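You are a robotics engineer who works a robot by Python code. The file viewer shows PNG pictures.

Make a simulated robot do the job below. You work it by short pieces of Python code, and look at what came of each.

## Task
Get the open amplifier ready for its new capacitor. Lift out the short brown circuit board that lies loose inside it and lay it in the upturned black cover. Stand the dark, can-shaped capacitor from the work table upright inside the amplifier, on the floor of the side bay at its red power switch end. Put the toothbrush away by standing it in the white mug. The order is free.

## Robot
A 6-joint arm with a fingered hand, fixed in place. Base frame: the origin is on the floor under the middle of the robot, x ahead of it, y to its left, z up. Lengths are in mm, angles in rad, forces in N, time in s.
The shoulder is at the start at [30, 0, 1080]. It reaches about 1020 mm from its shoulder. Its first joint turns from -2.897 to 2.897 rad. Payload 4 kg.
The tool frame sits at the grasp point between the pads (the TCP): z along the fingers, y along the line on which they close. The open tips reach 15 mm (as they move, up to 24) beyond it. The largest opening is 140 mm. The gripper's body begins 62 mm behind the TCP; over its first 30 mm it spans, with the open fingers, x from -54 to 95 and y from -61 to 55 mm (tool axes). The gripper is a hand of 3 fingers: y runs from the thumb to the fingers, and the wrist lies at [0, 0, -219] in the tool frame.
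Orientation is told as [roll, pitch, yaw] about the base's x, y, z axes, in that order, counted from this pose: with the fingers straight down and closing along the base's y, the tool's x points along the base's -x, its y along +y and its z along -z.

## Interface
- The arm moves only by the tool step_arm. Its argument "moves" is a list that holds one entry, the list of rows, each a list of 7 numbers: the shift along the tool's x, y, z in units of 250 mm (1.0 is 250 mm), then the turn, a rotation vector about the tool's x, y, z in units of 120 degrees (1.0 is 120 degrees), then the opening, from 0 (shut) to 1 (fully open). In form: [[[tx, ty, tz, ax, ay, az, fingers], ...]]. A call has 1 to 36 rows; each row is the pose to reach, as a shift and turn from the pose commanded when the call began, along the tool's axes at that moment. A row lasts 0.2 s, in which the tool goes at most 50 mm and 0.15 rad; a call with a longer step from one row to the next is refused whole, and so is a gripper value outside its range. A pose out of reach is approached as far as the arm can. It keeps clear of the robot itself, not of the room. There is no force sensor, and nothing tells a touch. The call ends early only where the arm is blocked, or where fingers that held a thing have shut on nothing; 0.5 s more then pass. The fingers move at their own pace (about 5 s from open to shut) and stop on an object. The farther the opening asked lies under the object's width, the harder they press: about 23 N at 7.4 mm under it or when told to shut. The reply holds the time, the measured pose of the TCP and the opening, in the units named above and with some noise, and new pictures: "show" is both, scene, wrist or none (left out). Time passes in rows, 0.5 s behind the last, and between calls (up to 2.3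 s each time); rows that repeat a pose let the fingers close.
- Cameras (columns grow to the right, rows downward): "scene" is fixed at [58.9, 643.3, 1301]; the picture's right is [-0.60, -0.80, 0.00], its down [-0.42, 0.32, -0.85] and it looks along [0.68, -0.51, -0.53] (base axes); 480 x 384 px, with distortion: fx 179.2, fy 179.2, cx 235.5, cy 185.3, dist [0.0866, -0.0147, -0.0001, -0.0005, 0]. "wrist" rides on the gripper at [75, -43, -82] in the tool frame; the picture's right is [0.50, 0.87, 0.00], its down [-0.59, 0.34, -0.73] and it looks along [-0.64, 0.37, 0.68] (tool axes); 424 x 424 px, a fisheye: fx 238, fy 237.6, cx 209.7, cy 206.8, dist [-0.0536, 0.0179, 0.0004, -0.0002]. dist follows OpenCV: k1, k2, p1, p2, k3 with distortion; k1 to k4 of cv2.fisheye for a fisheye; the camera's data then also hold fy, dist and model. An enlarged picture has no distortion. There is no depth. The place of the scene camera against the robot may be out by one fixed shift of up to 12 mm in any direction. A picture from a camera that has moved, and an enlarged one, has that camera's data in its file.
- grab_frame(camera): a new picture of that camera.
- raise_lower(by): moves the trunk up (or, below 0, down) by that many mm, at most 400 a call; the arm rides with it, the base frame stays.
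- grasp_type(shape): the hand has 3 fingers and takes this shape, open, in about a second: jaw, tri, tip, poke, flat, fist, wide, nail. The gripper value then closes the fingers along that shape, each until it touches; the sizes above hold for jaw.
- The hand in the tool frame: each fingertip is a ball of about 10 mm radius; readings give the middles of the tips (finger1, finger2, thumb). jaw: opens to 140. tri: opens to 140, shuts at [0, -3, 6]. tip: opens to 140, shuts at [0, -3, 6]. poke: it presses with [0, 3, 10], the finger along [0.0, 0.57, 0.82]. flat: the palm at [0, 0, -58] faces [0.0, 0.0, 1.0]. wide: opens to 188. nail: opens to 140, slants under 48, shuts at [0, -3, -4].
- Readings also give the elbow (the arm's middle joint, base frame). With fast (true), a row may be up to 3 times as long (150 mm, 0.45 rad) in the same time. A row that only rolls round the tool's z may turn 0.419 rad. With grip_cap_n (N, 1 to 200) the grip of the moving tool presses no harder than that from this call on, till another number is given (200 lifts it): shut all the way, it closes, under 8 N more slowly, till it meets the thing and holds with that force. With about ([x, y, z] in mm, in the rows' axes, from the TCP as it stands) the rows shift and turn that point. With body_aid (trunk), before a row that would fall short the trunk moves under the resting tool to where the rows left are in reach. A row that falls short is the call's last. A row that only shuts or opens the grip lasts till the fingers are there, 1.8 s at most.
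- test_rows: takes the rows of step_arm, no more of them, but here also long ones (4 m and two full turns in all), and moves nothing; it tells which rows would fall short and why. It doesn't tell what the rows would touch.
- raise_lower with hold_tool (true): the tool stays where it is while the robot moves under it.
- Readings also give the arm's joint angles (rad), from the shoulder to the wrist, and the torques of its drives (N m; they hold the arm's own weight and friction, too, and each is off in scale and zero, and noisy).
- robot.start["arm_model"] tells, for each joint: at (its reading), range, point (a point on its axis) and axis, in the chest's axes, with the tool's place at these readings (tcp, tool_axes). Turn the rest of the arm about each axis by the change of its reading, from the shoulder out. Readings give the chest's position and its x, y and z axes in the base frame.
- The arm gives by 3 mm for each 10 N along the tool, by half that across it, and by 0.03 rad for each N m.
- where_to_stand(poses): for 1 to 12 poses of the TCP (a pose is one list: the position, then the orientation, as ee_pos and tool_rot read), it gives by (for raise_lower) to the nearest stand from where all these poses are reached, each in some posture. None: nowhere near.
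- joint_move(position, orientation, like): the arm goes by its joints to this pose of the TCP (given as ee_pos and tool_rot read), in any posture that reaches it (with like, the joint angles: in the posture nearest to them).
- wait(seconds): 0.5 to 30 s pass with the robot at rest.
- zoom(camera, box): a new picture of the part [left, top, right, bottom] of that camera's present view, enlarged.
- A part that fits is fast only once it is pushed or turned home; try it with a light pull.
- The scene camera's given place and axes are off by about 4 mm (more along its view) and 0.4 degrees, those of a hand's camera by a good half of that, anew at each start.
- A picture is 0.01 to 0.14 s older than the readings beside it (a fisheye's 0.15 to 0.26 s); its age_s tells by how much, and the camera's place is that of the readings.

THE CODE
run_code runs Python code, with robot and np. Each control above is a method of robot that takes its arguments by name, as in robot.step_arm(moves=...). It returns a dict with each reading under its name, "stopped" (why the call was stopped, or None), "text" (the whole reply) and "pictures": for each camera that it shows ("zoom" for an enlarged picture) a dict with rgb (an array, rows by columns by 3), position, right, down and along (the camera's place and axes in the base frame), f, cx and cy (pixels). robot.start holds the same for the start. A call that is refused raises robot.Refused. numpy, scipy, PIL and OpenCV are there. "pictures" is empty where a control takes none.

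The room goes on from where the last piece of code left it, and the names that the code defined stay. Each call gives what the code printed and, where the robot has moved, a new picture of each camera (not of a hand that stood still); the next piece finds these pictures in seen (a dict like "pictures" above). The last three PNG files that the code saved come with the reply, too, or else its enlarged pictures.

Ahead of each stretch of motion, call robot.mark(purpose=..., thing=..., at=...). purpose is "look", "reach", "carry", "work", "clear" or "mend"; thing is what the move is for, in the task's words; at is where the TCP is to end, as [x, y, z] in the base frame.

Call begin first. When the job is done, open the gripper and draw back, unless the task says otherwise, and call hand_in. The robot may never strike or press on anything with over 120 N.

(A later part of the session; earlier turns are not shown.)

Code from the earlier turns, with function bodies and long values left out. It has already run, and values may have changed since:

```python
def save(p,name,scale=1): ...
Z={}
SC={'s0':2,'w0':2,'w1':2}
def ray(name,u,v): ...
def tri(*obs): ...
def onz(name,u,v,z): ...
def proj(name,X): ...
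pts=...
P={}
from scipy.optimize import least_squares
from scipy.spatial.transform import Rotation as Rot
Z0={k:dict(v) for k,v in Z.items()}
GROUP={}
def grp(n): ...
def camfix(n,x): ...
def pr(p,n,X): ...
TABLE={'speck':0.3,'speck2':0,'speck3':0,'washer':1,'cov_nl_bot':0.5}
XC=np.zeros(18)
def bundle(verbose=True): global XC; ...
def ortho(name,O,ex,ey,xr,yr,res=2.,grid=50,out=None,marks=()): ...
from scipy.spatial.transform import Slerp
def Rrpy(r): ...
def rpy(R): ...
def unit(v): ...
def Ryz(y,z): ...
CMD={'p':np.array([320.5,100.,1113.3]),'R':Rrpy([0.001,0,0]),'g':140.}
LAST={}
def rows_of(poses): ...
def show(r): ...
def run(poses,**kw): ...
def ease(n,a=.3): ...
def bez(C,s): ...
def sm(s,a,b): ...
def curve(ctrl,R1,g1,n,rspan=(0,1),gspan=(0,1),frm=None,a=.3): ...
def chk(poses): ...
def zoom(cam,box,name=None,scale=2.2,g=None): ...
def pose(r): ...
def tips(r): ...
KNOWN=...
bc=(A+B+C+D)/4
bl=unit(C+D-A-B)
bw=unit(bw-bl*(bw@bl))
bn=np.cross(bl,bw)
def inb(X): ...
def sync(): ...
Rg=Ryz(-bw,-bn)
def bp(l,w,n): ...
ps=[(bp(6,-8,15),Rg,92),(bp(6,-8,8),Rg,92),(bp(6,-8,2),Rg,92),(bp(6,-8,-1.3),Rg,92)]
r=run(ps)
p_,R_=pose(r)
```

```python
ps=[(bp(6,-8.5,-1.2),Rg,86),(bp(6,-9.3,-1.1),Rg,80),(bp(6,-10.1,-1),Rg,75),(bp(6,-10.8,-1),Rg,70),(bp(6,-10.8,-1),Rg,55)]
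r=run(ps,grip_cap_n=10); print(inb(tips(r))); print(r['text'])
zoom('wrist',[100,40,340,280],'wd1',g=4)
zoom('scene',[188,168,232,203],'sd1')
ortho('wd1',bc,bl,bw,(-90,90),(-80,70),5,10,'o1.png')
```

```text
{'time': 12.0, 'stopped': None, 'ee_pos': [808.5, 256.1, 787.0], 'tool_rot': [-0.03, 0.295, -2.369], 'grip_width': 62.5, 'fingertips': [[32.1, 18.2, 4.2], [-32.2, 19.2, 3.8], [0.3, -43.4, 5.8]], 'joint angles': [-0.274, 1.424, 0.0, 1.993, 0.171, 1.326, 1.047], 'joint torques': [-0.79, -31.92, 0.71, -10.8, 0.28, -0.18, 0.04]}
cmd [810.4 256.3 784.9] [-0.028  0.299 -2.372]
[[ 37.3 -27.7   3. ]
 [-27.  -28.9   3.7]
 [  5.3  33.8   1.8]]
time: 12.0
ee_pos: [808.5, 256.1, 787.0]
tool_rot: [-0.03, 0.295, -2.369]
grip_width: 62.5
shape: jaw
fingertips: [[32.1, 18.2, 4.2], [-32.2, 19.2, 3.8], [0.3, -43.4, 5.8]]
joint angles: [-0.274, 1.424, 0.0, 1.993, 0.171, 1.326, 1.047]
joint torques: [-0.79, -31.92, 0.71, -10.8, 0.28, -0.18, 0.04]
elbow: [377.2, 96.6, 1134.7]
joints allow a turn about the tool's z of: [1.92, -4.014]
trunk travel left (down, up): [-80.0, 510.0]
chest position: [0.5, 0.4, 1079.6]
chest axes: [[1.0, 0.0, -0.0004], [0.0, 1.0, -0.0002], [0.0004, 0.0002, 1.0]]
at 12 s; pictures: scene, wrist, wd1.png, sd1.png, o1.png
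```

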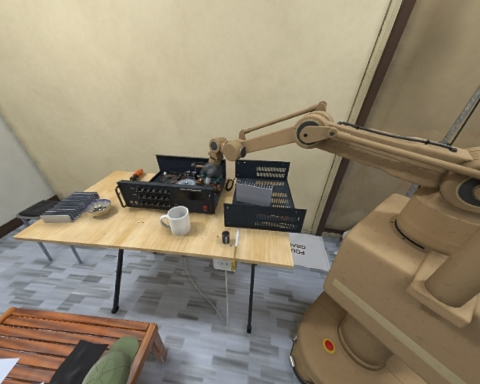

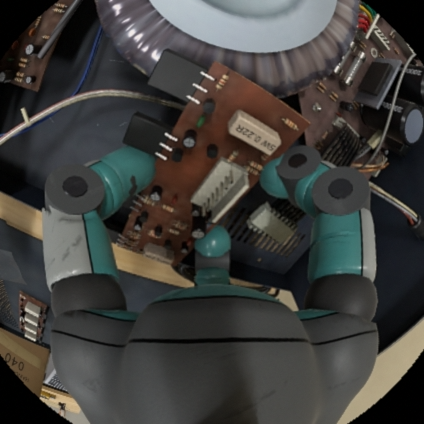

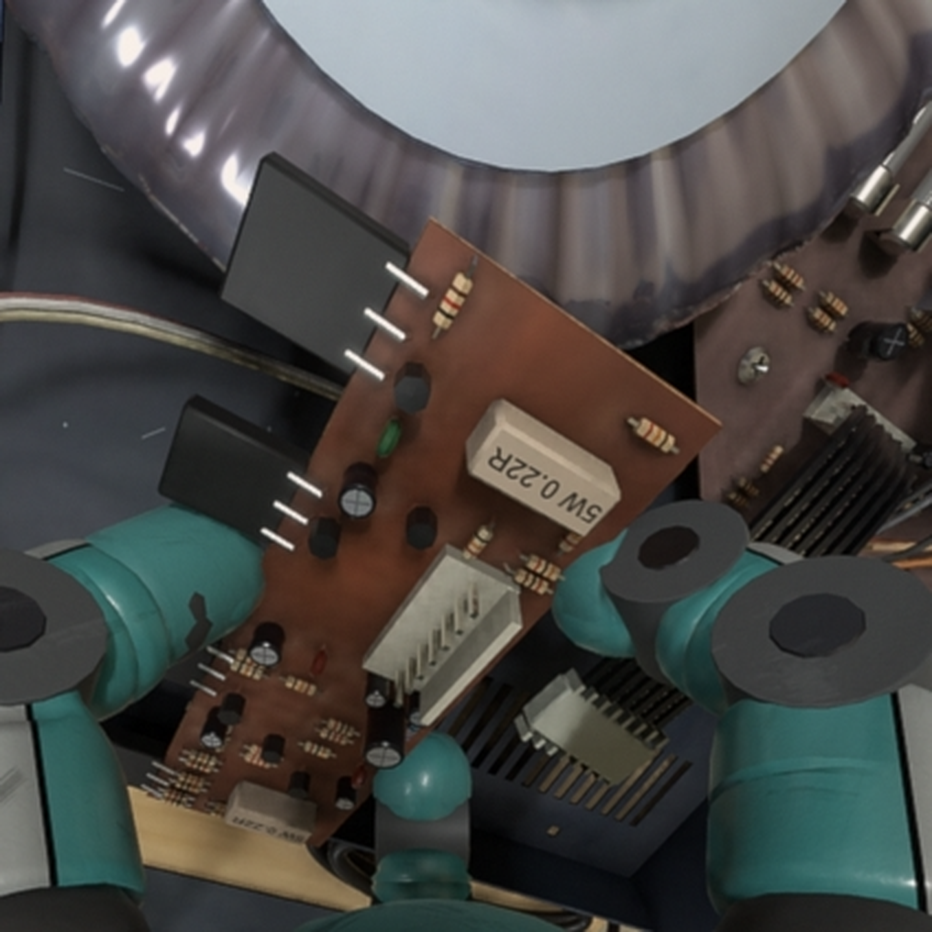

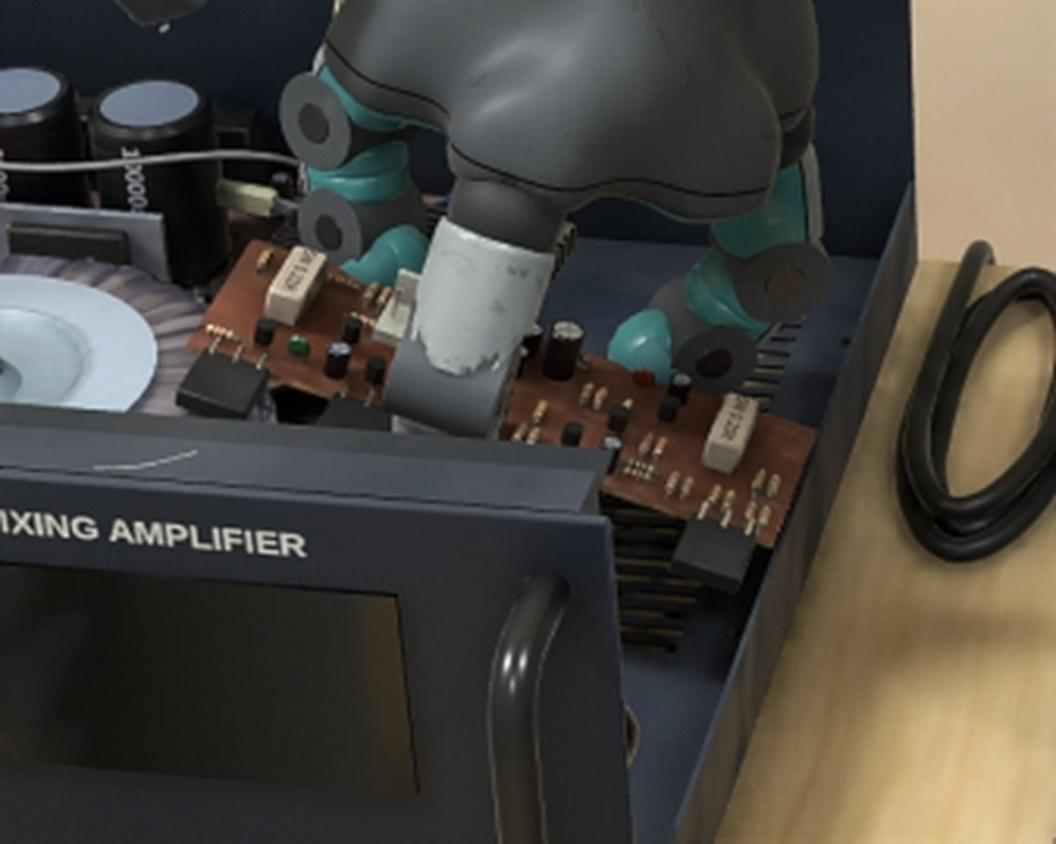

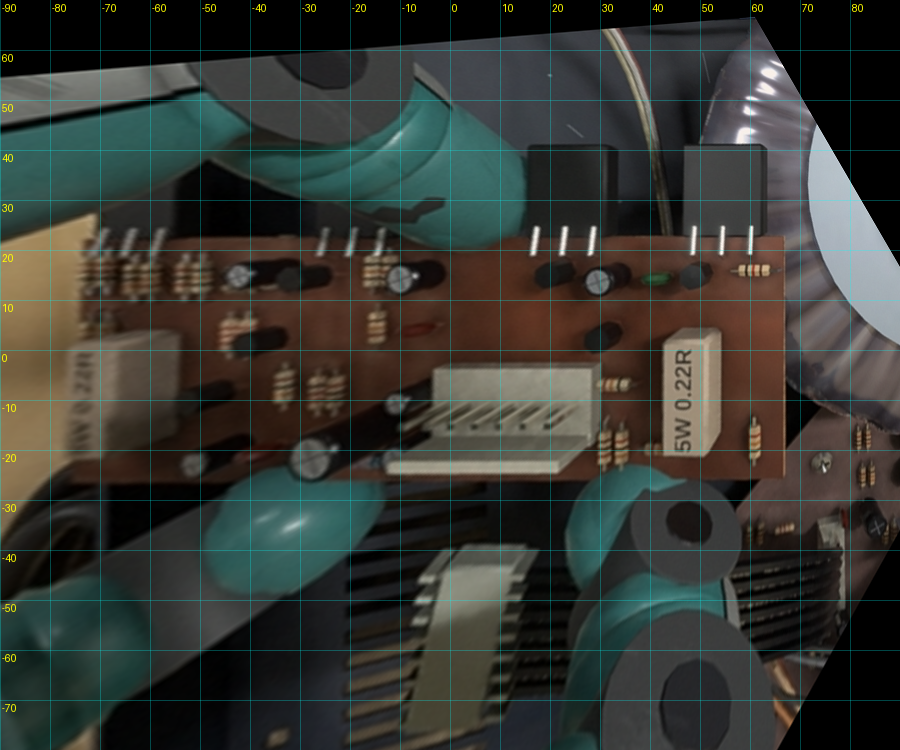

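```python
BM={k:inb(P[k]) for k in ['b_A','b_B','b_C','b_D','ec1','ec2','ec3','bcap','res1','res2']}
Bax=np.array([bl,bw,bn]).T
def pnp(obs,c0=None,R0_=None):
    c0=bc if c0 is None else c0; R0_=Bax if R0_ is None else R0_
    def f(x):
        R=R0_@Rot.from_rotvec(x[3:]).as_matrix()
        return np.concatenate([proj(n,c0+x[:3]+R@BM[k])-[u,v] for n,k,u,v in obs])
    s=least_squares(f,np.zeros(6)); print('res',s.fun.round(1))
    return c0+s.x[:3],R0_@Rot.from_rotvec(s.x[3:]).as_matrix()
o1=[('wc1',k,u,v) for k,u,v in [('b_C',706,434),('b_D',423,232),('b_A',283,862),('ec1',239,668),('ec2',342,513),('ec3',314,816),('bcap',359,768)]]
o2=[('wd1',k,u,v) for k,u,v in [('b_C',721,425),('b_D',431,217),('b_A',310,845),('ec1',265,653),('ec2',357,503),('ec3',344,802),('bcap',384,754)]]
# camera mount in the tool frame (as given), to get the tool pose that belongs to a picture
camp=np.array([74.7,-43.7,-81.8])
p_,R_=pose(robot.start); w=robot.start['pictures']['wrist']; print(R_.T@(w['position']-p_), R_.T@np.array([w['right'],w['down'],w['along']]).T)
p_,R_=pose(r); w=Z0['wd1']; print(R_.T@(w['position']-p_)); camR=R_.T@np.array([w['right'],w['down'],w['along']]).T; print(camR)
w=r['pictures'].get('wrist'); 
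def toolof(n):
    w=Z0[n]; R=np.array([w['right'],w['down'],w['along']]).T@camR.T; return w['position']-R@camp,R
for o,ft in((o1,[[49.0, 27.7, 5.6], [-49.2, 28.5, 4.6], [-0.3, -57.0, 6.1]]),(o2,r['fingertips'])):
    c,R=pnp(o); print('board',inb(c),Rot.from_matrix(Bax.T@R).as_rotvec().round(3))
    p_,R_=toolof(o[0][0]); print(((p_+np.array(ft)@R_.T-c)@R).round(1))
print({k:proj('sd1',P[k]).round() for k in BM})
```

```text
[ 74.13772592 -43.81073839 -81.71368795] [[ 0.5005689  -0.58732761 -0.63600826]
 [ 0.86570353  0.33885873  0.36838005]
 [-0.00096803 -0.73491145  0.67810245]]
[ 74.6549263  -40.59512776 -80.5437619 ]
[[ 0.49950191 -0.58847516 -0.6358527 ]
 [ 0.86633643  0.33757193  0.36821874]
 [-0.00202697 -0.73473679  0.67836026]]
res [ 0.2 -0.4  0.1  0.8  0.2 -1.4 -0.7  0.4  0.1 -1.3 -0.   1.8 -0.1 -0.1]
board [ 0.7 -0.6  0.9] [ 0.002  0.008 -0.001]
[[ 54.2 -35.6  -1.8]
 [-44.  -36.8  -1.1]
 [  4.6  48.9  -2.3]]
res [-0.2 -0.5  1.4  1.3  4.9 -1.3 -3.4  2.4  1.  -2.9 -2.1  0.6 -1.5  0.2]
board [-0.1  0.6  3.7] [ 0.001 -0.001 -0.006]
[[ 37.5 -31.2  -1.9]
 [-26.8 -32.8  -1.2]
 [  5.2  30.1  -3.2]]
{'b_A': array([811., 436.]), 'b_B': array([769., 546.]), 'b_C': array([250., 244.]), 'b_D': array([185., 343.]), 'ec1': array([491., 406.]), 'ec2': array([336., 350.]), 'ec3': array([677., 382.]), 'bcap': array([563., 334.]), 'res1': array([728., 421.]), 'res2': array([295., 276.])}
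at 12 s; pictures: none, as the robot has not moved
```

```python
hl=unit([bl[0],bl[1],0]); hw=np.array([-hl[1],hl[0],0]); up=np.array([0,0,1.])
Rv=Ryz(-hw,-up)
ctr=np.array([700,52,0.]); pplace=ctr+5*hl-12*hw+[0,0,741]
mk=[(*(ctr+a*hl+b*hw)[:2],2) for a in(-67,67) for b in(-23,23,40)]
ortho('w1',[0,0,724],[1,0,0],[0,1,0],(450,900),(-150,250),2,50,'o1.png',marks=mk)
robot.mark(purpose='carry',thing='short brown circuit board',at=[float(x) for x in pplace.round(0)])
p0=CMD['p']
Rm=Slerp([0,1],Rot.from_matrix([Rg,Rv]))(.25).as_matrix()
ps=curve([p0+[0,0,25],p0+[-3,-3,50]],Rm,55,6,rspan=(.3,1))
r=run(ps)
zoom('scene',[180,150,250,206],'se1')
zoom('wrist',[100,40,340,280],'we1',g=5)
```

```text
{'time': 13.7, 'stopped': None, 'ee_pos': [807.2, 252.7, 836.5], 'tool_rot': [-0.017, 0.223, -2.367], 'grip_width': 61.7, 'fingertips': [[32.0, 17.5, 4.7], [-31.5, 19.8, 5.1], [0.3, -43.4, 5.8]], 'joint angles': [-0.283, 1.363, 0.0, 1.888, 0.122, 1.382, 1.065], 'joint torques': [-0.65, -32.06, 0.61, -10.62, 0.24, -0.24, 0.01]}
cmd [807.4 253.3 834.9] [-0.021  0.224 -2.371]
at 14 s; pictures: scene, wrist, o1.png, se1.png, we1.png
```

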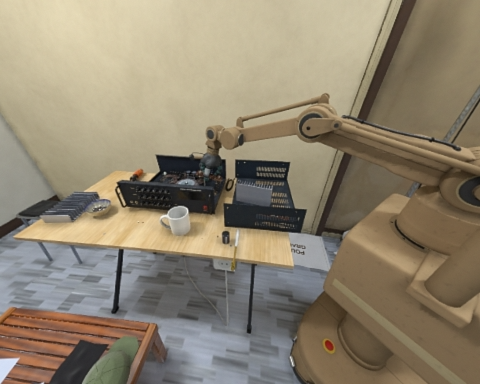

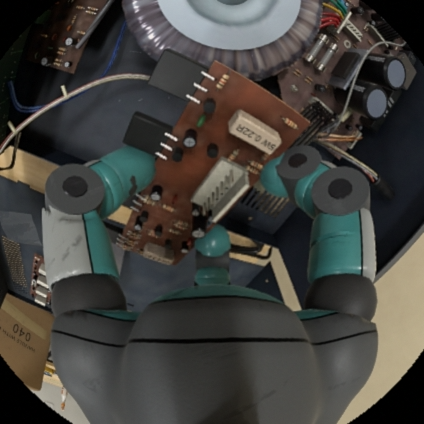

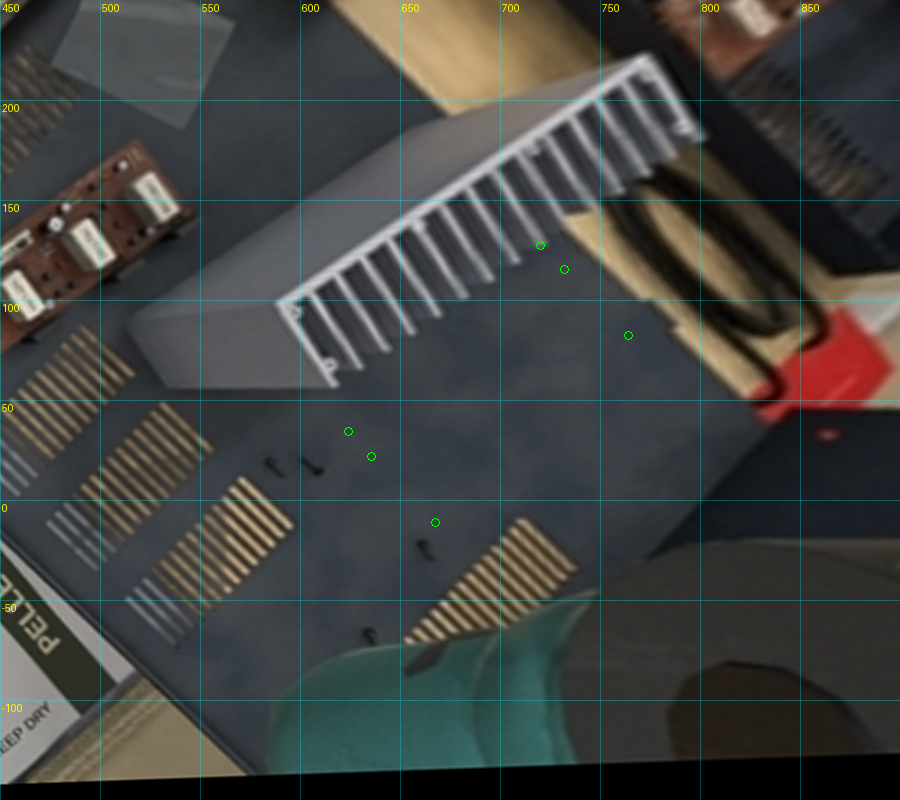

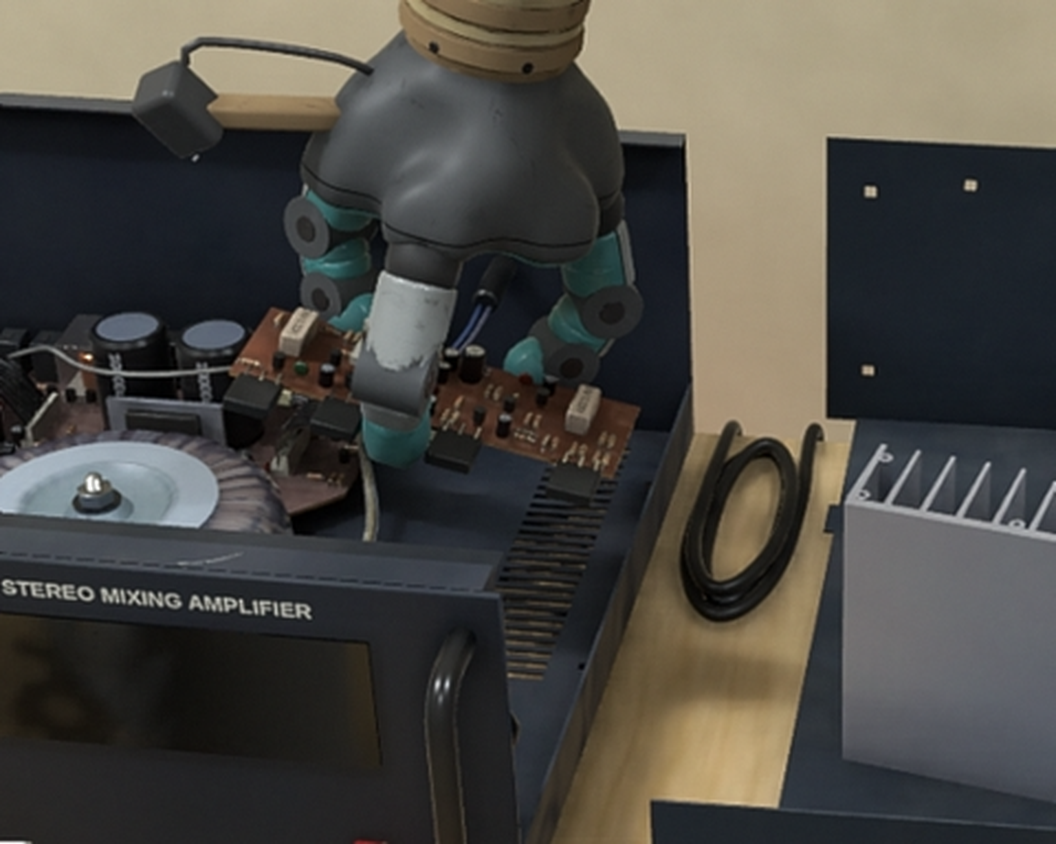

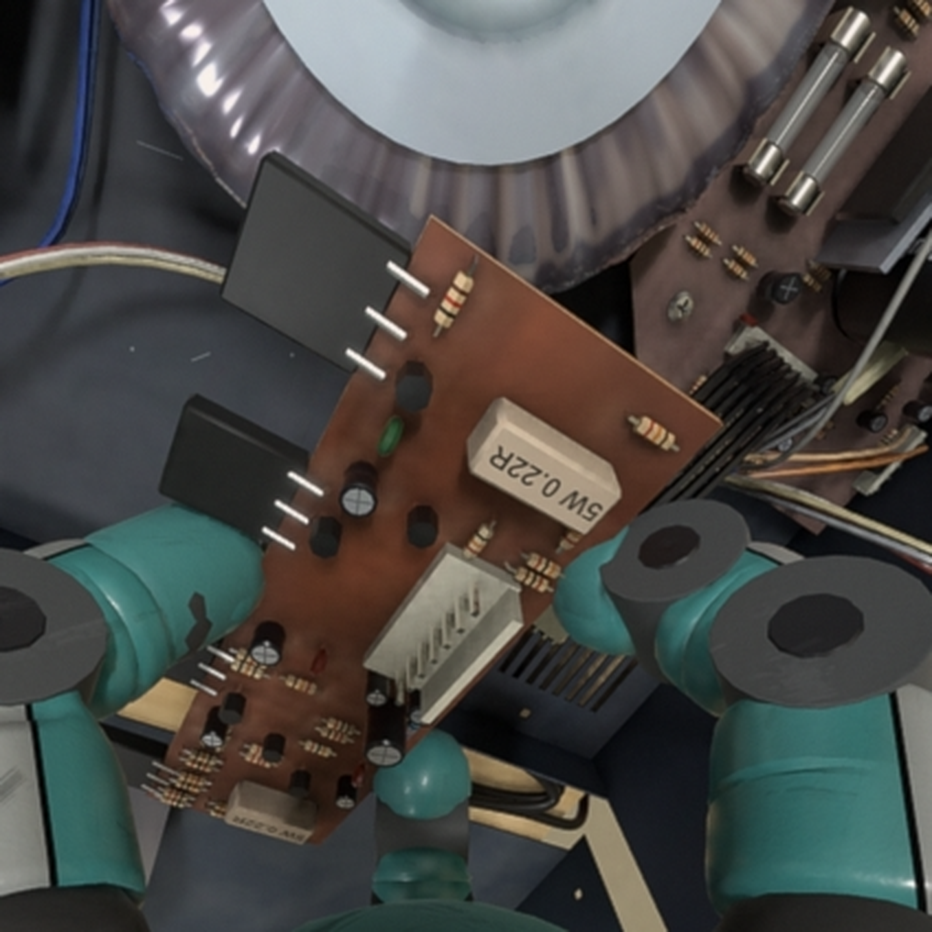

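```python
def Ryaw(deg): return Rrpy([0,0,np.radians(deg)])
Rv=Ryaw(-140); hl=Rv[:,0]; hw=-Rv[:,1]
ctr=np.array([688,50,0.]); pplace=ctr+5*hl-13*hw+[0,0,740]
p0=CMD['p'].copy()
pover=pplace+[0,0,42]
ps=curve([p0+[-15,-25,55],pover+[25,10,160],pover],Rv,55,16,rspan=(0,.5))
for p,R,g in ps: print(p.round())
t=chk(ps+[(pplace,Rv,55)])
def P6(p,R): return [*map(float,p),*map(float,rpy(R))]
for q in [P6(pplace,Rv),P6([745,290,765],Ryaw(-90)),P6([790,250,765],Ryaw(-90)),P6([469,380,755],Ryaw(-90)),P6([420,370,725],Ryaw(-45))]:
    print(q,robot.where_to_stand(poses=[q])['text'])
```

```text
[806. 252. 838.]
[803. 245. 847.]
[797. 232. 859.]
[789. 215. 871.]
[780. 194. 880.]
[770. 171. 886.]
[760. 149. 889.]
[750. 126. 888.]
[740. 104. 882.]
[729.  84. 872.]
[720.  68. 856.]
[712.  56. 836.]
[707.  48. 815.]
[703.  45. 797.]
[701.  44. 786.]
[700.  43. 782.]
rows 17 max step 42.0 0.046419915052803545
every row is in reach
fingertips at the last pose, as now bent (base frame): [[736.0, 49.0, 737.0], [688.0, 7.0, 736.0], [672.0, 76.0, 737.0]]
[700.1864611415199, 43.255360287885985, 740.0, 0.0, 0.0, -2.443460952792061] by: 0.0
[745.0, 290.0, 765.0, 0.0, 0.0, -1.5707963267948963] by: None
[790.0, 250.0, 765.0, 0.0, 0.0, -1.5707963267948963] by: None
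[469.0, 380.0, 755.0, 0.0, 0.0, -1.5707963267948963] by: 0.0
[420.0, 370.0, 725.0, 0.0, 0.0, -0.7853981633974484] by: 0.0
at 14 s; pictures: scene, wrist
```

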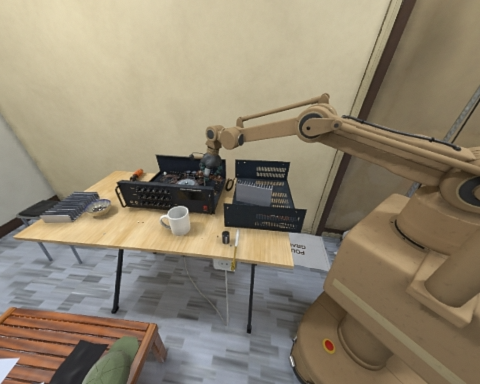

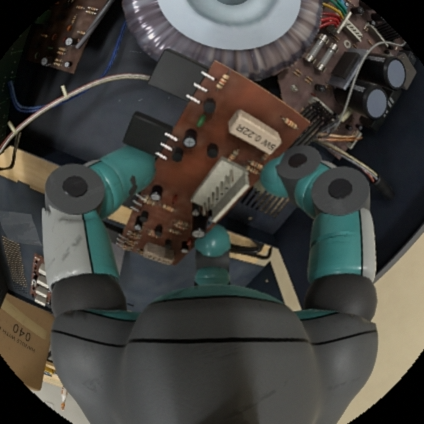

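```python
for q in ([745,290,765],[725,300,765],[790,250,765],[760,280,760]):
    t=robot.test_rows(moves=[rows_of([(np.array(q,float),Ryaw(-120),55)])]); print(q,t['text'])
print(r['text'])
```

```text
[745, 290, 765] every row is in reach
fingertips at the last pose, as now bent (base frame): [[776.0, 308.0, 762.0], [745.0, 252.0, 762.0], [707.0, 311.0, 762.0]]
[725, 300, 765] every row is in reach
fingertips at the last pose, as now bent (base frame): [[756.0, 318.0, 762.0], [725.0, 262.0, 762.0], [687.0, 321.0, 762.0]]
[790, 250, 765] would fall short: row 1 (row 1: joint 2 at its end (1 is at the shoulder); short by 42.0 mm and 0.209 rad; no clear posture reaches the last pose from here; it does with the tool turned by [0.454, -0.262, 0.0] rad about the base axes; with body_aid the robot looks for a place from which the rows are in reach)
fingertips at the last pose, as now bent (base frame): [[821.0, 268.0, 762.0], [790.0, 212.0, 762.0], [752.0, 271.0, 762.0]]
[760, 280, 760] would fall short: row 1 (row 1: joint 2 at its end (1 is at the shoulder); short by 31.0 mm and 0.122 rad; the last pose is in reach with the trunk moved by -50.0 mm; with body_aid the robot looks for a place from which the rows are in reach)
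fingertips at the last pose, as now bent (base frame): [[791.0, 298.0, 757.0], [760.0, 242.0, 757.0], [722.0, 301.0, 757.0]]
time: 13.7
ee_pos: [807.2, 252.7, 836.5]
tool_rot: [-0.017, 0.223, -2.367]
grip_width: 61.7
shape: jaw
fingertips: [[32.0, 17.5, 4.7], [-31.5, 19.8, 5.1], [0.3, -43.4, 5.8]]
joint angles: [-0.283, 1.363, 0.0, 1.888, 0.122, 1.382, 1.065]
joint torques: [-0.65, -32.06, 0.61, -10.62, 0.24, -0.24, 0.01]
elbow: [374.7, 99.0, 1158.0]
joints allow a turn about the tool's z of: [1.92, -4.014]
trunk travel left (down, up): [-80.0, 510.0]
chest position: [0.5, 0.4, 1079.6]
chest axes: [[1.0, 0.0, -0.0003], [0.0, 1.0, -0.0001], [0.0003, 0.0001, 1.0]]
at 14 s; pictures: scene, wrist
```

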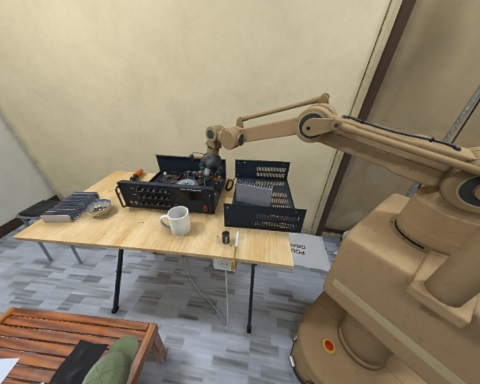

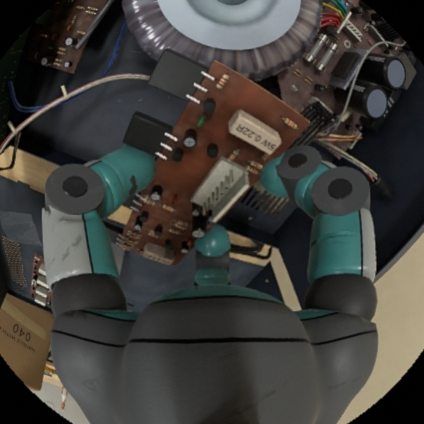

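```python
r=run(ps)
zoom('wrist',[40,0,380,340],'wf0',g=6)
zoom('scene',[215,140,305,212],'sf1')
c,R=pnp([('wd1',k,u,v) for _,k,u,v in o2]); pt,Rt=toolof('wd1'); b_in=Rt.T@(c-pt); bR_in=Rt.T@R; print(b_in,bR_in.round(3))
mk=[(*(pplace+Rv@(b_in+bR_in@[a,b,0]))[:2],2) for a in(-67,67) for b in(-23,23,40)]
ortho('wf0',[0,0,724],[1,0,0],[0,1,0],(500,900),(-150,250),2.3,50,'o1.png',marks=mk)
```

```text
{'time': 17.4, 'stopped': None, 'ee_pos': [700.9, 41.3, 786.4], 'tool_rot': [-0.002, 0.003, -2.441], 'grip_width': 62.3, 'fingertips': [[32.0, 17.5, 4.7], [-31.5, 19.8, 5.1], [0.3, -43.4, 5.8]], 'joint angles': [-0.061, 1.126, 0.0, 2.337, 0.002, 1.569, 0.932], 'joint torques': [-0.88, -28.32, 0.62, -8.62, 0.07, 0.15, -0.01]}
cmd [700.2  43.3 782. ] [ 0.     0.    -2.443]
res [-0.2 -0.5  1.4  1.3  4.9 -1.3 -3.4  2.4  1.  -2.9 -2.1  0.6 -1.5  0.2]
[ -5.15205245 -13.3138141    2.5474995 ] [[ 1.     0.009 -0.005]
 [ 0.009 -1.    -0.002]
 [-0.005  0.002 -1.   ]]
at 17 s; pictures: scene, wrist, wf0.png, sf1.png, o1.png
```

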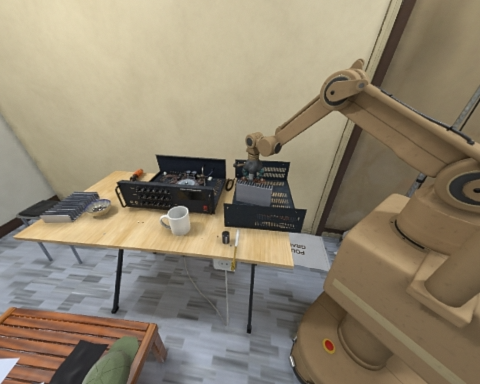

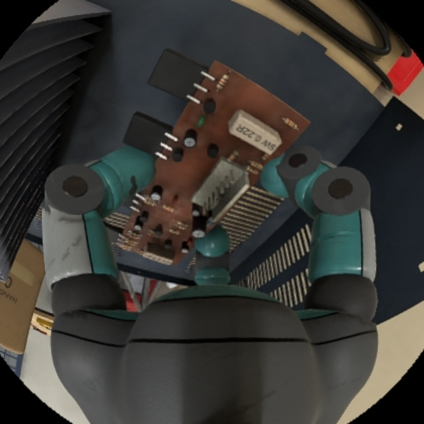

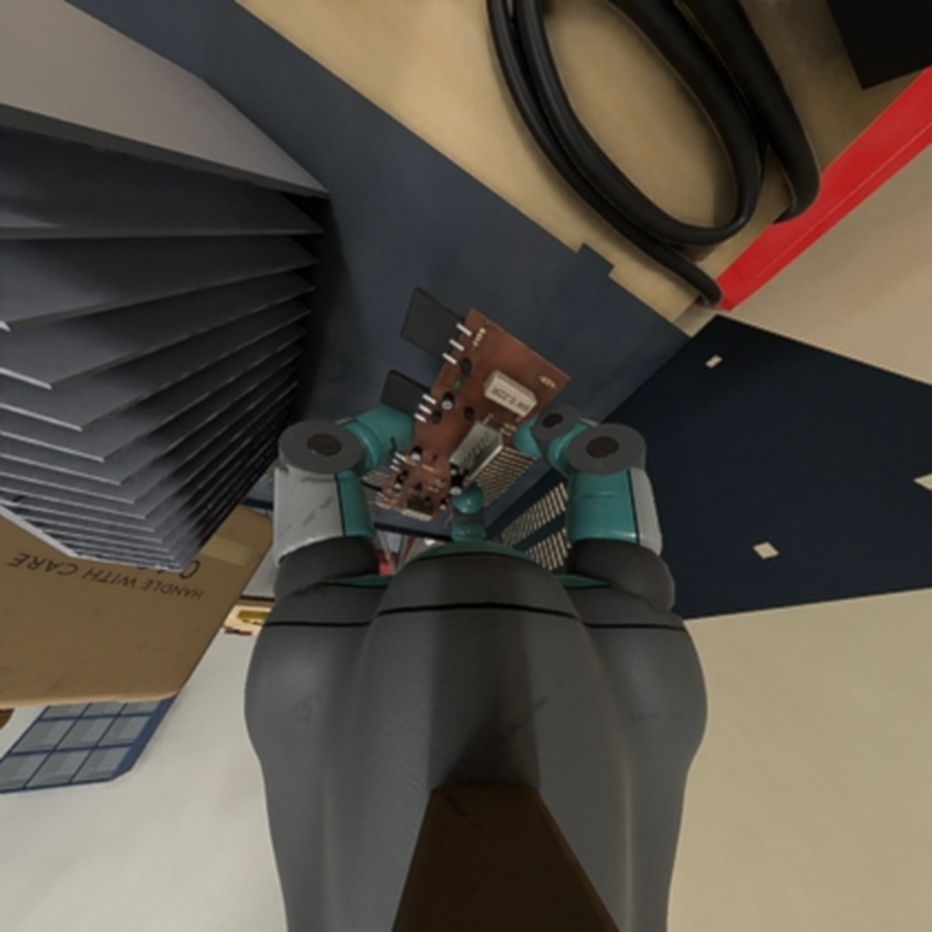

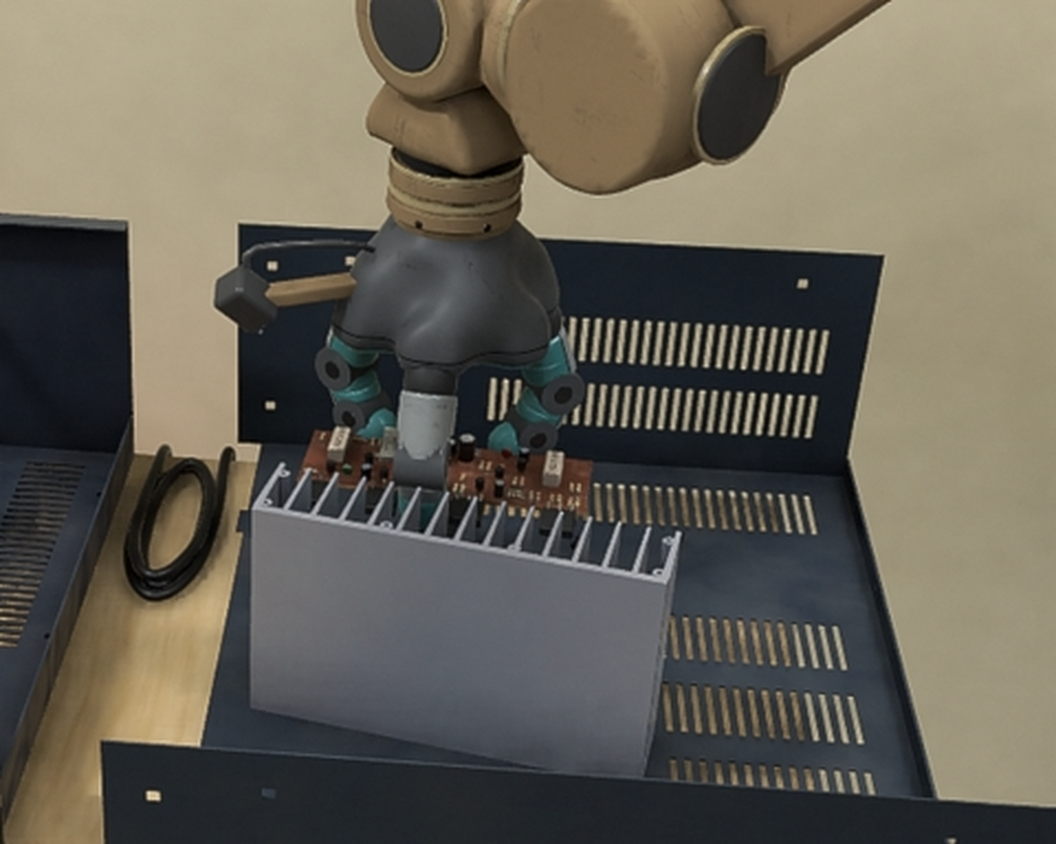

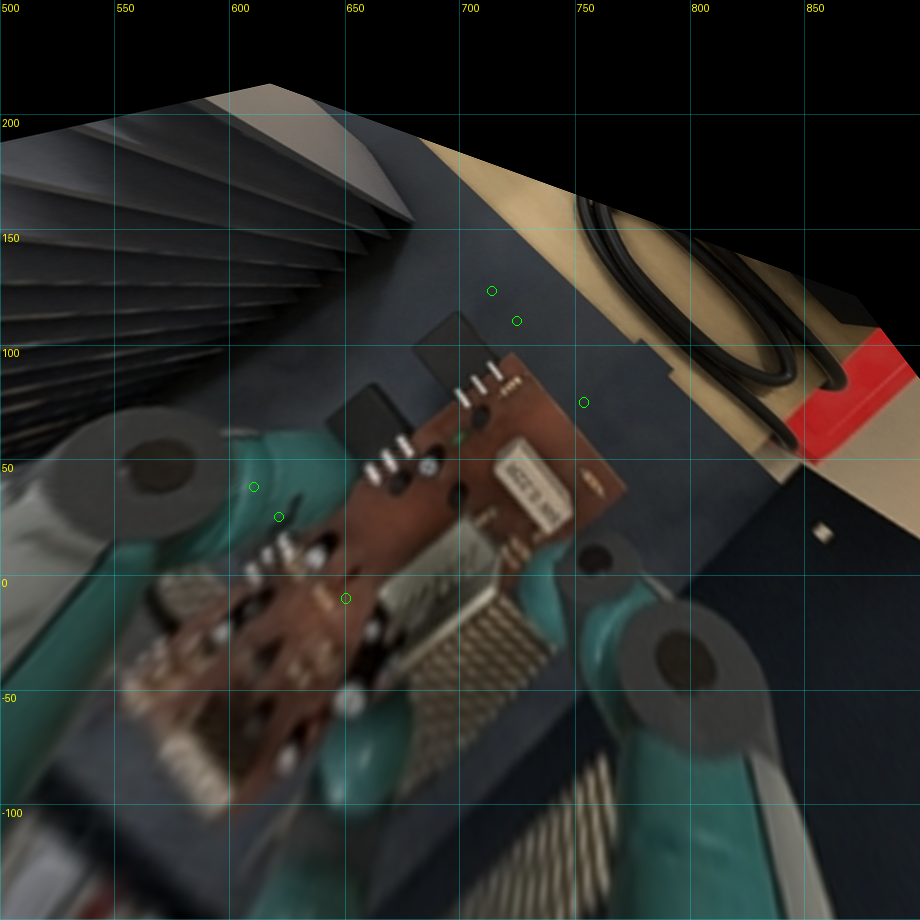

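```python
zoom('wrist',[200,0,424,180],'wf1',g=6)
zoom('scene',[220,165,260,197],'sf2')
for k in ['b_C','b_D','b_A','ec1','ec2','ec3','bcap']:
    pts[k]+= [(n,u,v) for n,kk,u,v in o1 if kk==k]
pts['screwm'].append(('wc1',729,373)); pts['fl2'].append(('wc1',19,435)); pts['t3a'].append(('wc1',176,408))
ortho('w5',[0,0,724],[1,0,0],[0,1,0],(700,900),(0,200),4.5,10,'o1.png')
print(proj('wf1',P['cov_hole']),proj('sf2',P['cov_hole']),Z0['wf1']['position'],toolof('wf1')[0])
```

```text
[499.59374567 701.2349543 ] [470.68755046 255.16938884] [729.8 121.9 866.4] [700.78203434  40.51778355 784.4541449 ]
at 17 s; pictures: wf1.png, sf2.png, o1.png
```

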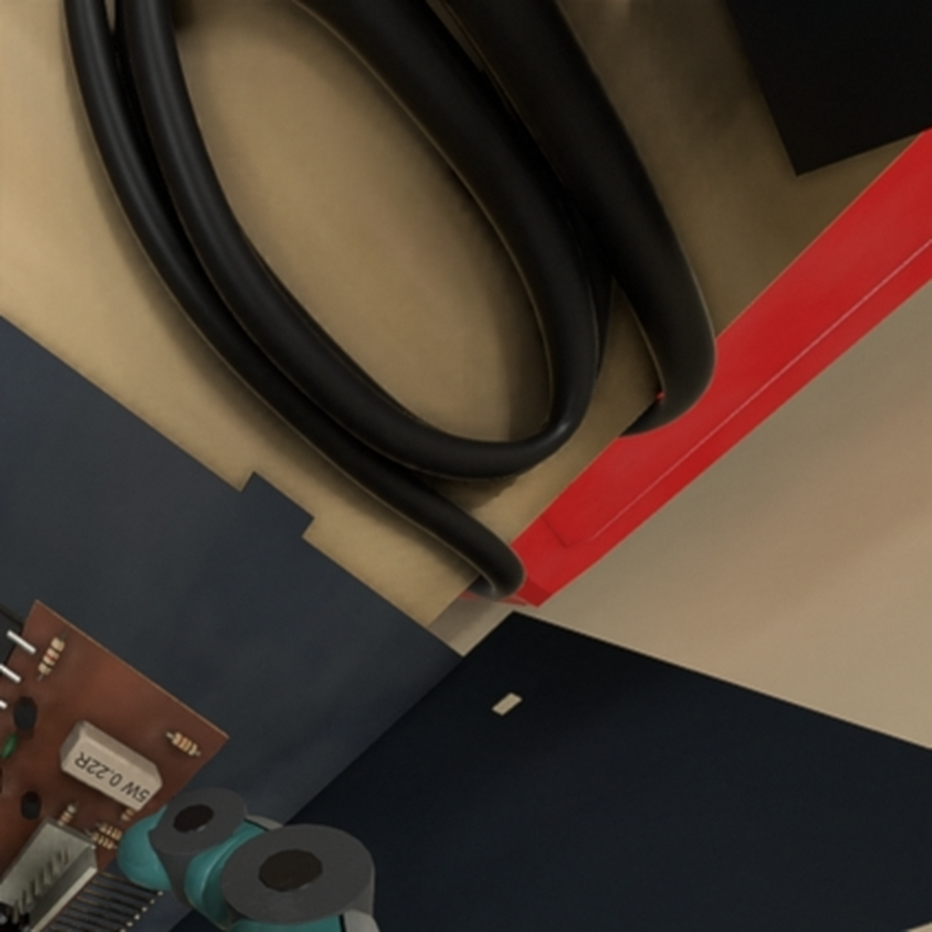

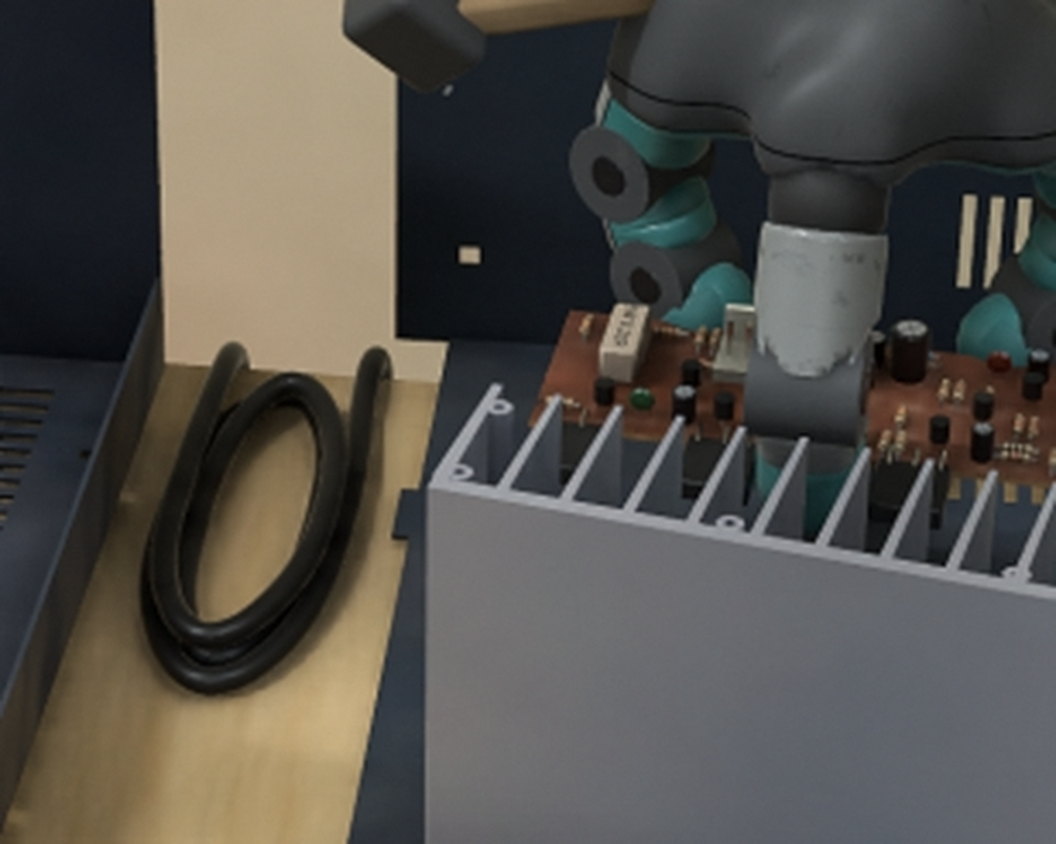

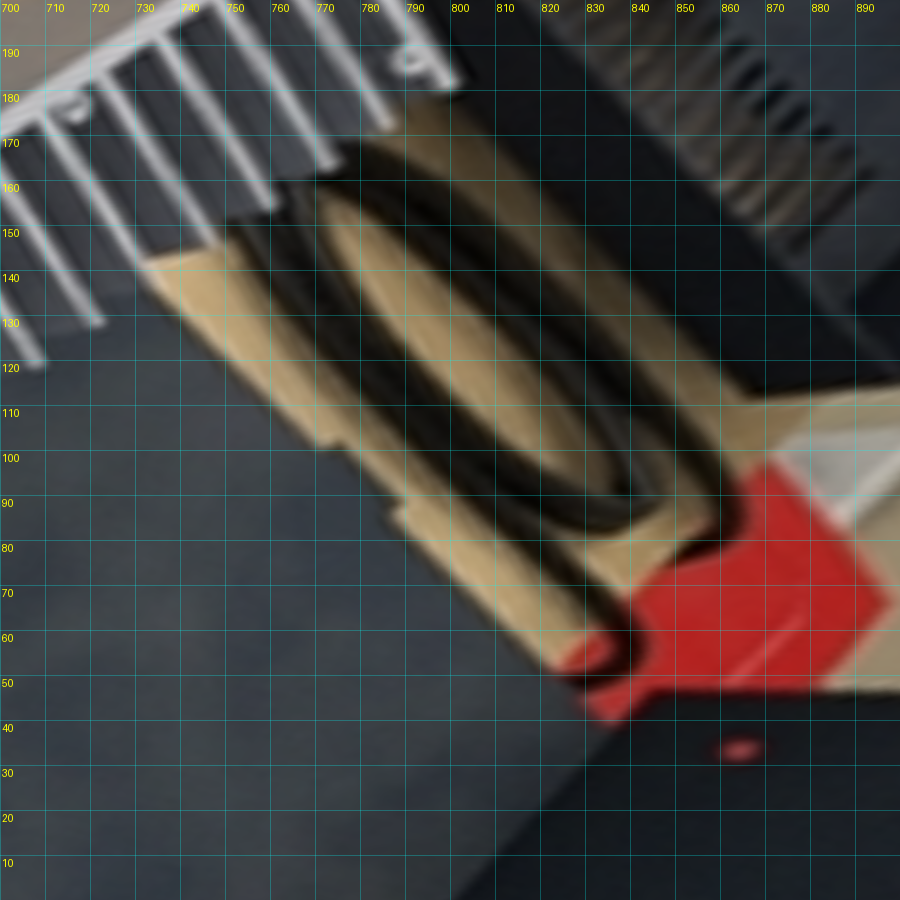

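```python
def w5(x,y): return ('w5',*proj('w5',[x,y,724]))
pts['cov_hole']+= [('wf1',507,704)]
pts['tab1']=[('wf1',253,472),('sf2',392,539),w5(775.5,102.3)]
pts['tab2']=[('wf1',315,517),('sf2',401,491),w5(790,88.5)]
pts['covc1']=[('wf1',464,657),('sf2',448,342),w5(836,38.5)]
pts['covc2']=[('wf1',514,611),('sf2',396,338),w5(844.5,46.5)]
TABLE.update(tab1=.8,tab2=.8,covc1=1,covc2=0)
T=tips(r); KNOWN.append(('sf2',992,331,T[1],2.5))
import inspect
src_sig=[1,1,1,.0015,.0015,.0015]
def bundle(verbose=True):
    global XC,TZ
    ng=max([0]+list(GROUP.values()))+1; nc=12+6*ng
    keys=list(pts); X0=np.array([tri(*pts[k])[0] for k in keys])
    sig=np.array([7,7,7,.006,.006,.006,2,2,2,.0035,.0035,.0035]+[.8,.8,.8,.0015,.0015,.0015]*ng)
    names=sorted({o[0] for k in keys for o in pts[k]}|{o[0] for o in KNOWN})
    OB={n:[(i,u,v) for i,k in enumerate(keys) for m,u,v in pts[k] if m==n] for n in names}
    OB={n:(np.array([a[0] for a in v]),np.array([a[1:] for a in v],float)) for n,v in OB.items() if v}
    ti=[keys.index(k) for k in TABLE]; tv=np.array(list(TABLE.values()))
    def res(x,det=False):
        C={n:camfix(n,x) for n in names}; X=x[nc+1:].reshape(-1,3); r=[x[:nc]/sig,(X[ti,2]-x[nc]-tv)/.5]; D={}
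        for n,(ii,uv) in OB.items():
            e=pr(C[n],n,X[ii])[0].T-uv; r.append(e.ravel()/2)
            if det:
                for i,ee in zip(ii,e): D.setdefault(keys[i],[]).append((n,round(float(np.linalg.norm(ee)),1)))
        for n,u,v,Xk,s_ in KNOWN:
            q,w=pr(C[n],n,Xk); r.append((q-[u,v])*w/(C[n]['f']*SC.get(n,2.2))/s_)
        return D if det else np.concatenate(r)
    sol=least_squares(res,np.r_[np.zeros(nc),722,X0.ravel()],loss='soft_l1',f_scale=1.5,x_scale=np.r_[sig,1,np.ones(X0.size)])
    x=sol.x; XC=x[:nc]; D=res(x,True); TZ=x[nc]
    for n in Z0: Z[n]=camfix(n,x)
    for k,Xk in zip(keys,x[nc+1:].reshape(-1,3)):
        P[k]=Xk.round(1)
        if verbose is True or (verbose and k in verbose): print(k,P[k],D[k])
    cov=np.linalg.inv(sol.jac.T@sol.jac)
    print('cam',x[:12].round(4),'table',x[nc].round(1),'+-',np.sqrt(cov[nc,nc]).round(1)); print(x[12:nc].reshape(-1,6)[:,:3].round(1).tolist())
bundle(['tab1','tab2','covc1','covc2','cov_hole','fl1','fl2','cap_top','mugrim','tb_end','tb_join','tb_tip','washer','b_C'])
```

```text
washer [442.6 376.8 721. ] [('s2', 1.2), ('w3', 1.0)]
cap_top [470.  380.2 766.4] [('s2', 0.8), ('w3', 0.7)]
tb_end [486.1 305.7 725.3] [('s2', 2.3), ('w3', 1.9)]
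tb_join [423.7 366.  726.7] [('s2', 1.8), ('w3', 1.6)]
tb_tip [353.6 434.9 725.1] [('s2', 2.7), ('w3', 2.8)]
mugrim [639.4 494.5 814.1] [('s3', 0.1), ('w4', 0.1)]
b_C [862.1 289.7 797.5] [('s1', 0.4), ('w2', 1.0), ('wa1', 0.3), ('wc1', 0.8)]
cov_hole [837.9  34.2 744.5] [('s5', 0.8), ('w5', 0.5), ('wa0', 1.5), ('wf1', 0.4)]
fl1 [768.4 291.9 732.5] [('w2', 1.4), ('wa1', 0.9)]
fl2 [752.8 311.5 733. ] [('w2', 0.5), ('wa1', 1.1), ('wc1', 0.9)]
tab1 [778.4 102.5 721. ] [('sf2', 0.6), ('w5', 0.9), ('wf1', 0.2)]
tab2 [793.3  88.7 721. ] [('sf2', 0.6), ('w5', 0.6), ('wf1', 0.4)]
covc1 [840.3  38.5 721.2] [('sf2', 0.9), ('w5', 0.2), ('wf1', 0.8)]
covc2 [850.2  46.8 720.3] [('sf2', 0.4), ('w5', 0.7), ('wf1', 0.6)]
cam [ 3.2217  3.2156 -2.9123 -0.0108  0.0058 -0.0019 -1.4205 -1.8002 -1.5112 -0.0033 -0.0017 -0.0035] table 720.2 +- 1.4
[[-0.2, -0.3, -0.3], [0.5, -0.0, 0.6], [-0.0, 0.0, -0.0], [-0.5, 0.0, -0.1], [-0.0, -0.0, -0.0], [0.0, -0.0, 0.0], [-0.2, -0.1, -0.2]]
at 17 s; pictures: none, as the robot has not moved
```

```python
q=CMD['p'].copy(); q[2]=735.5; q[:2]+=[-1,2]
r=run(curve([q],Rv,55,6,a=.5)); print(tips(r).round(1))
zoom('wrist',[60,20,360,320],'wg0',g=7); print(toolof('wg0')[0])
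```

```text
{'time': 19.1, 'stopped': None, 'ee_pos': [698.7, 43.8, 739.3], 'tool_rot': [-0.003, 0.003, -2.442], 'grip_width': 62.3, 'fingertips': [[32.7, 18.5, 5.1], [-31.5, 19.8, 5.1], [0.3, -43.4, 5.8]], 'joint angles': [-0.065, 1.22, 0.0, 2.396, 0.003, 1.569, 0.935], 'joint torques': [-0.84, -28.15, 0.63, -7.48, 0.16, 0.34, -0.04]}
cmd [699.2  45.3 735.5] [ 0.     0.    -2.443]
[[735.6  50.7 734.2]
 [687.4   8.4 734. ]
 [671.   77.2 733.6]]
[700.50820204  42.56534877 738.90573165]
at 19 s; pictures: scene, wrist, wg0.png
```

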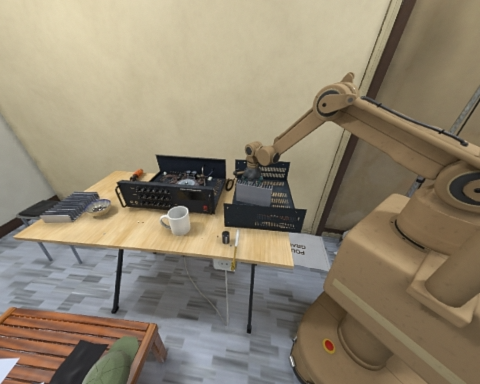

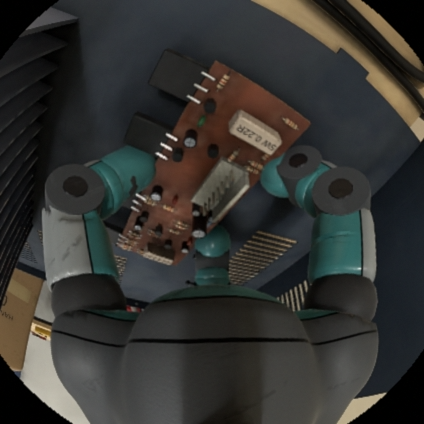

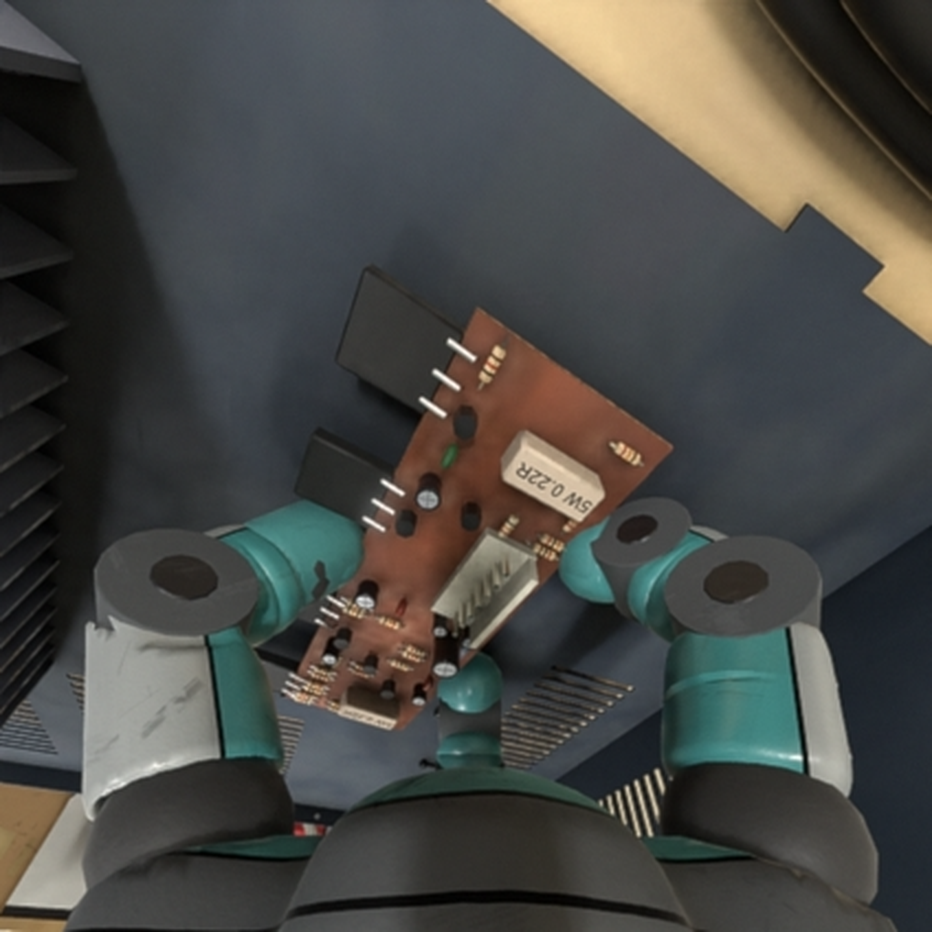

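```python
pts['tab1'].append(('wg0',806,204)); pts['tab2'].append(('wg0',884,266))
pts['hs_bot']=[('wg0',81,82),('wf0',329,200)]
pts['hs_bot2']=[('wg0',76,180),('wf0',324,233)]
TABLE.update(hs_bot=1,hs_bot2=1)
bundle(['tab1','tab2','hs_bot','hs_bot2'])
```

```text
tab1 [778.8 102.4 721. ] [('sf2', 1.0), ('w5', 0.7), ('wf1', 0.5), ('wg0', 0.6)]
tab2 [793.6  88.6 721. ] [('sf2', 0.4), ('w5', 0.5), ('wf1', 0.8), ('wg0', 0.4)]
hs_bot [677.8 152.5 721.2] [('wf0', 1.3), ('wg0', 0.5)]
hs_bot2 [667.6 145.7 721.3] [('wf0', 0.3), ('wg0', 0.1)]
cam [ 2.9256  2.6488 -3.2581 -0.0105  0.0051 -0.0024 -1.6908 -1.8913 -1.4516 -0.0033 -0.0013 -0.0042] table 720.3 +- 1.4
[[-0.2, -0.3, -0.3], [0.6, -0.1, 0.7], [0.0, -0.0, 0.0], [-0.4, -0.0, -0.0], [-0.0, -0.0, -0.0], [0.0, -0.0, 0.0], [0.3, -0.2, -0.1], [-0.8, 0.3, -0.2]]
at 19 s; pictures: none, as the robot has not moved
```

```python
q=CMD['p']+[0,0,-2.3]
r=run([(q,Rv,55),(q,Rv,60),(q,Rv,64),(q,Rv,68),(q,Rv,72),(q+[0,0,.5],Rv,77),(q+[0,0,1],Rv,82),(q+[0,0,2],Rv,88)])
zoom('wrist',[60,20,360,320],'wh0',g=8)
ortho('wa0',[0,0,733],[1,0,0],[0,1,0],(640,920),(130,410),3.3,20,'o1.png',marks=[(738,283,15),(738,283,45)])
```

```text
{'time': 21.8, 'stopped': None, 'ee_pos': [700.4, 45.9, 738.9], 'tool_rot': [0.001, -0.003, -2.442], 'grip_width': 94.3, 'fingertips': [[51.5, 29.7, 4.8], [-52.6, 29.9, 4.9], [0.7, -56.3, 5.5]], 'joint angles': [-0.066, 1.222, 0.0, 2.393, -0.002, 1.571, 0.939], 'joint torques': [0.23, -26.41, 0.71, -7.0, 0.03, 0.21, -0.06]}
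cmd [699.2  45.3 735.2] [ 0.     0.    -2.443]
at 22 s; pictures: scene, wrist, wh0.png, o1.png
```

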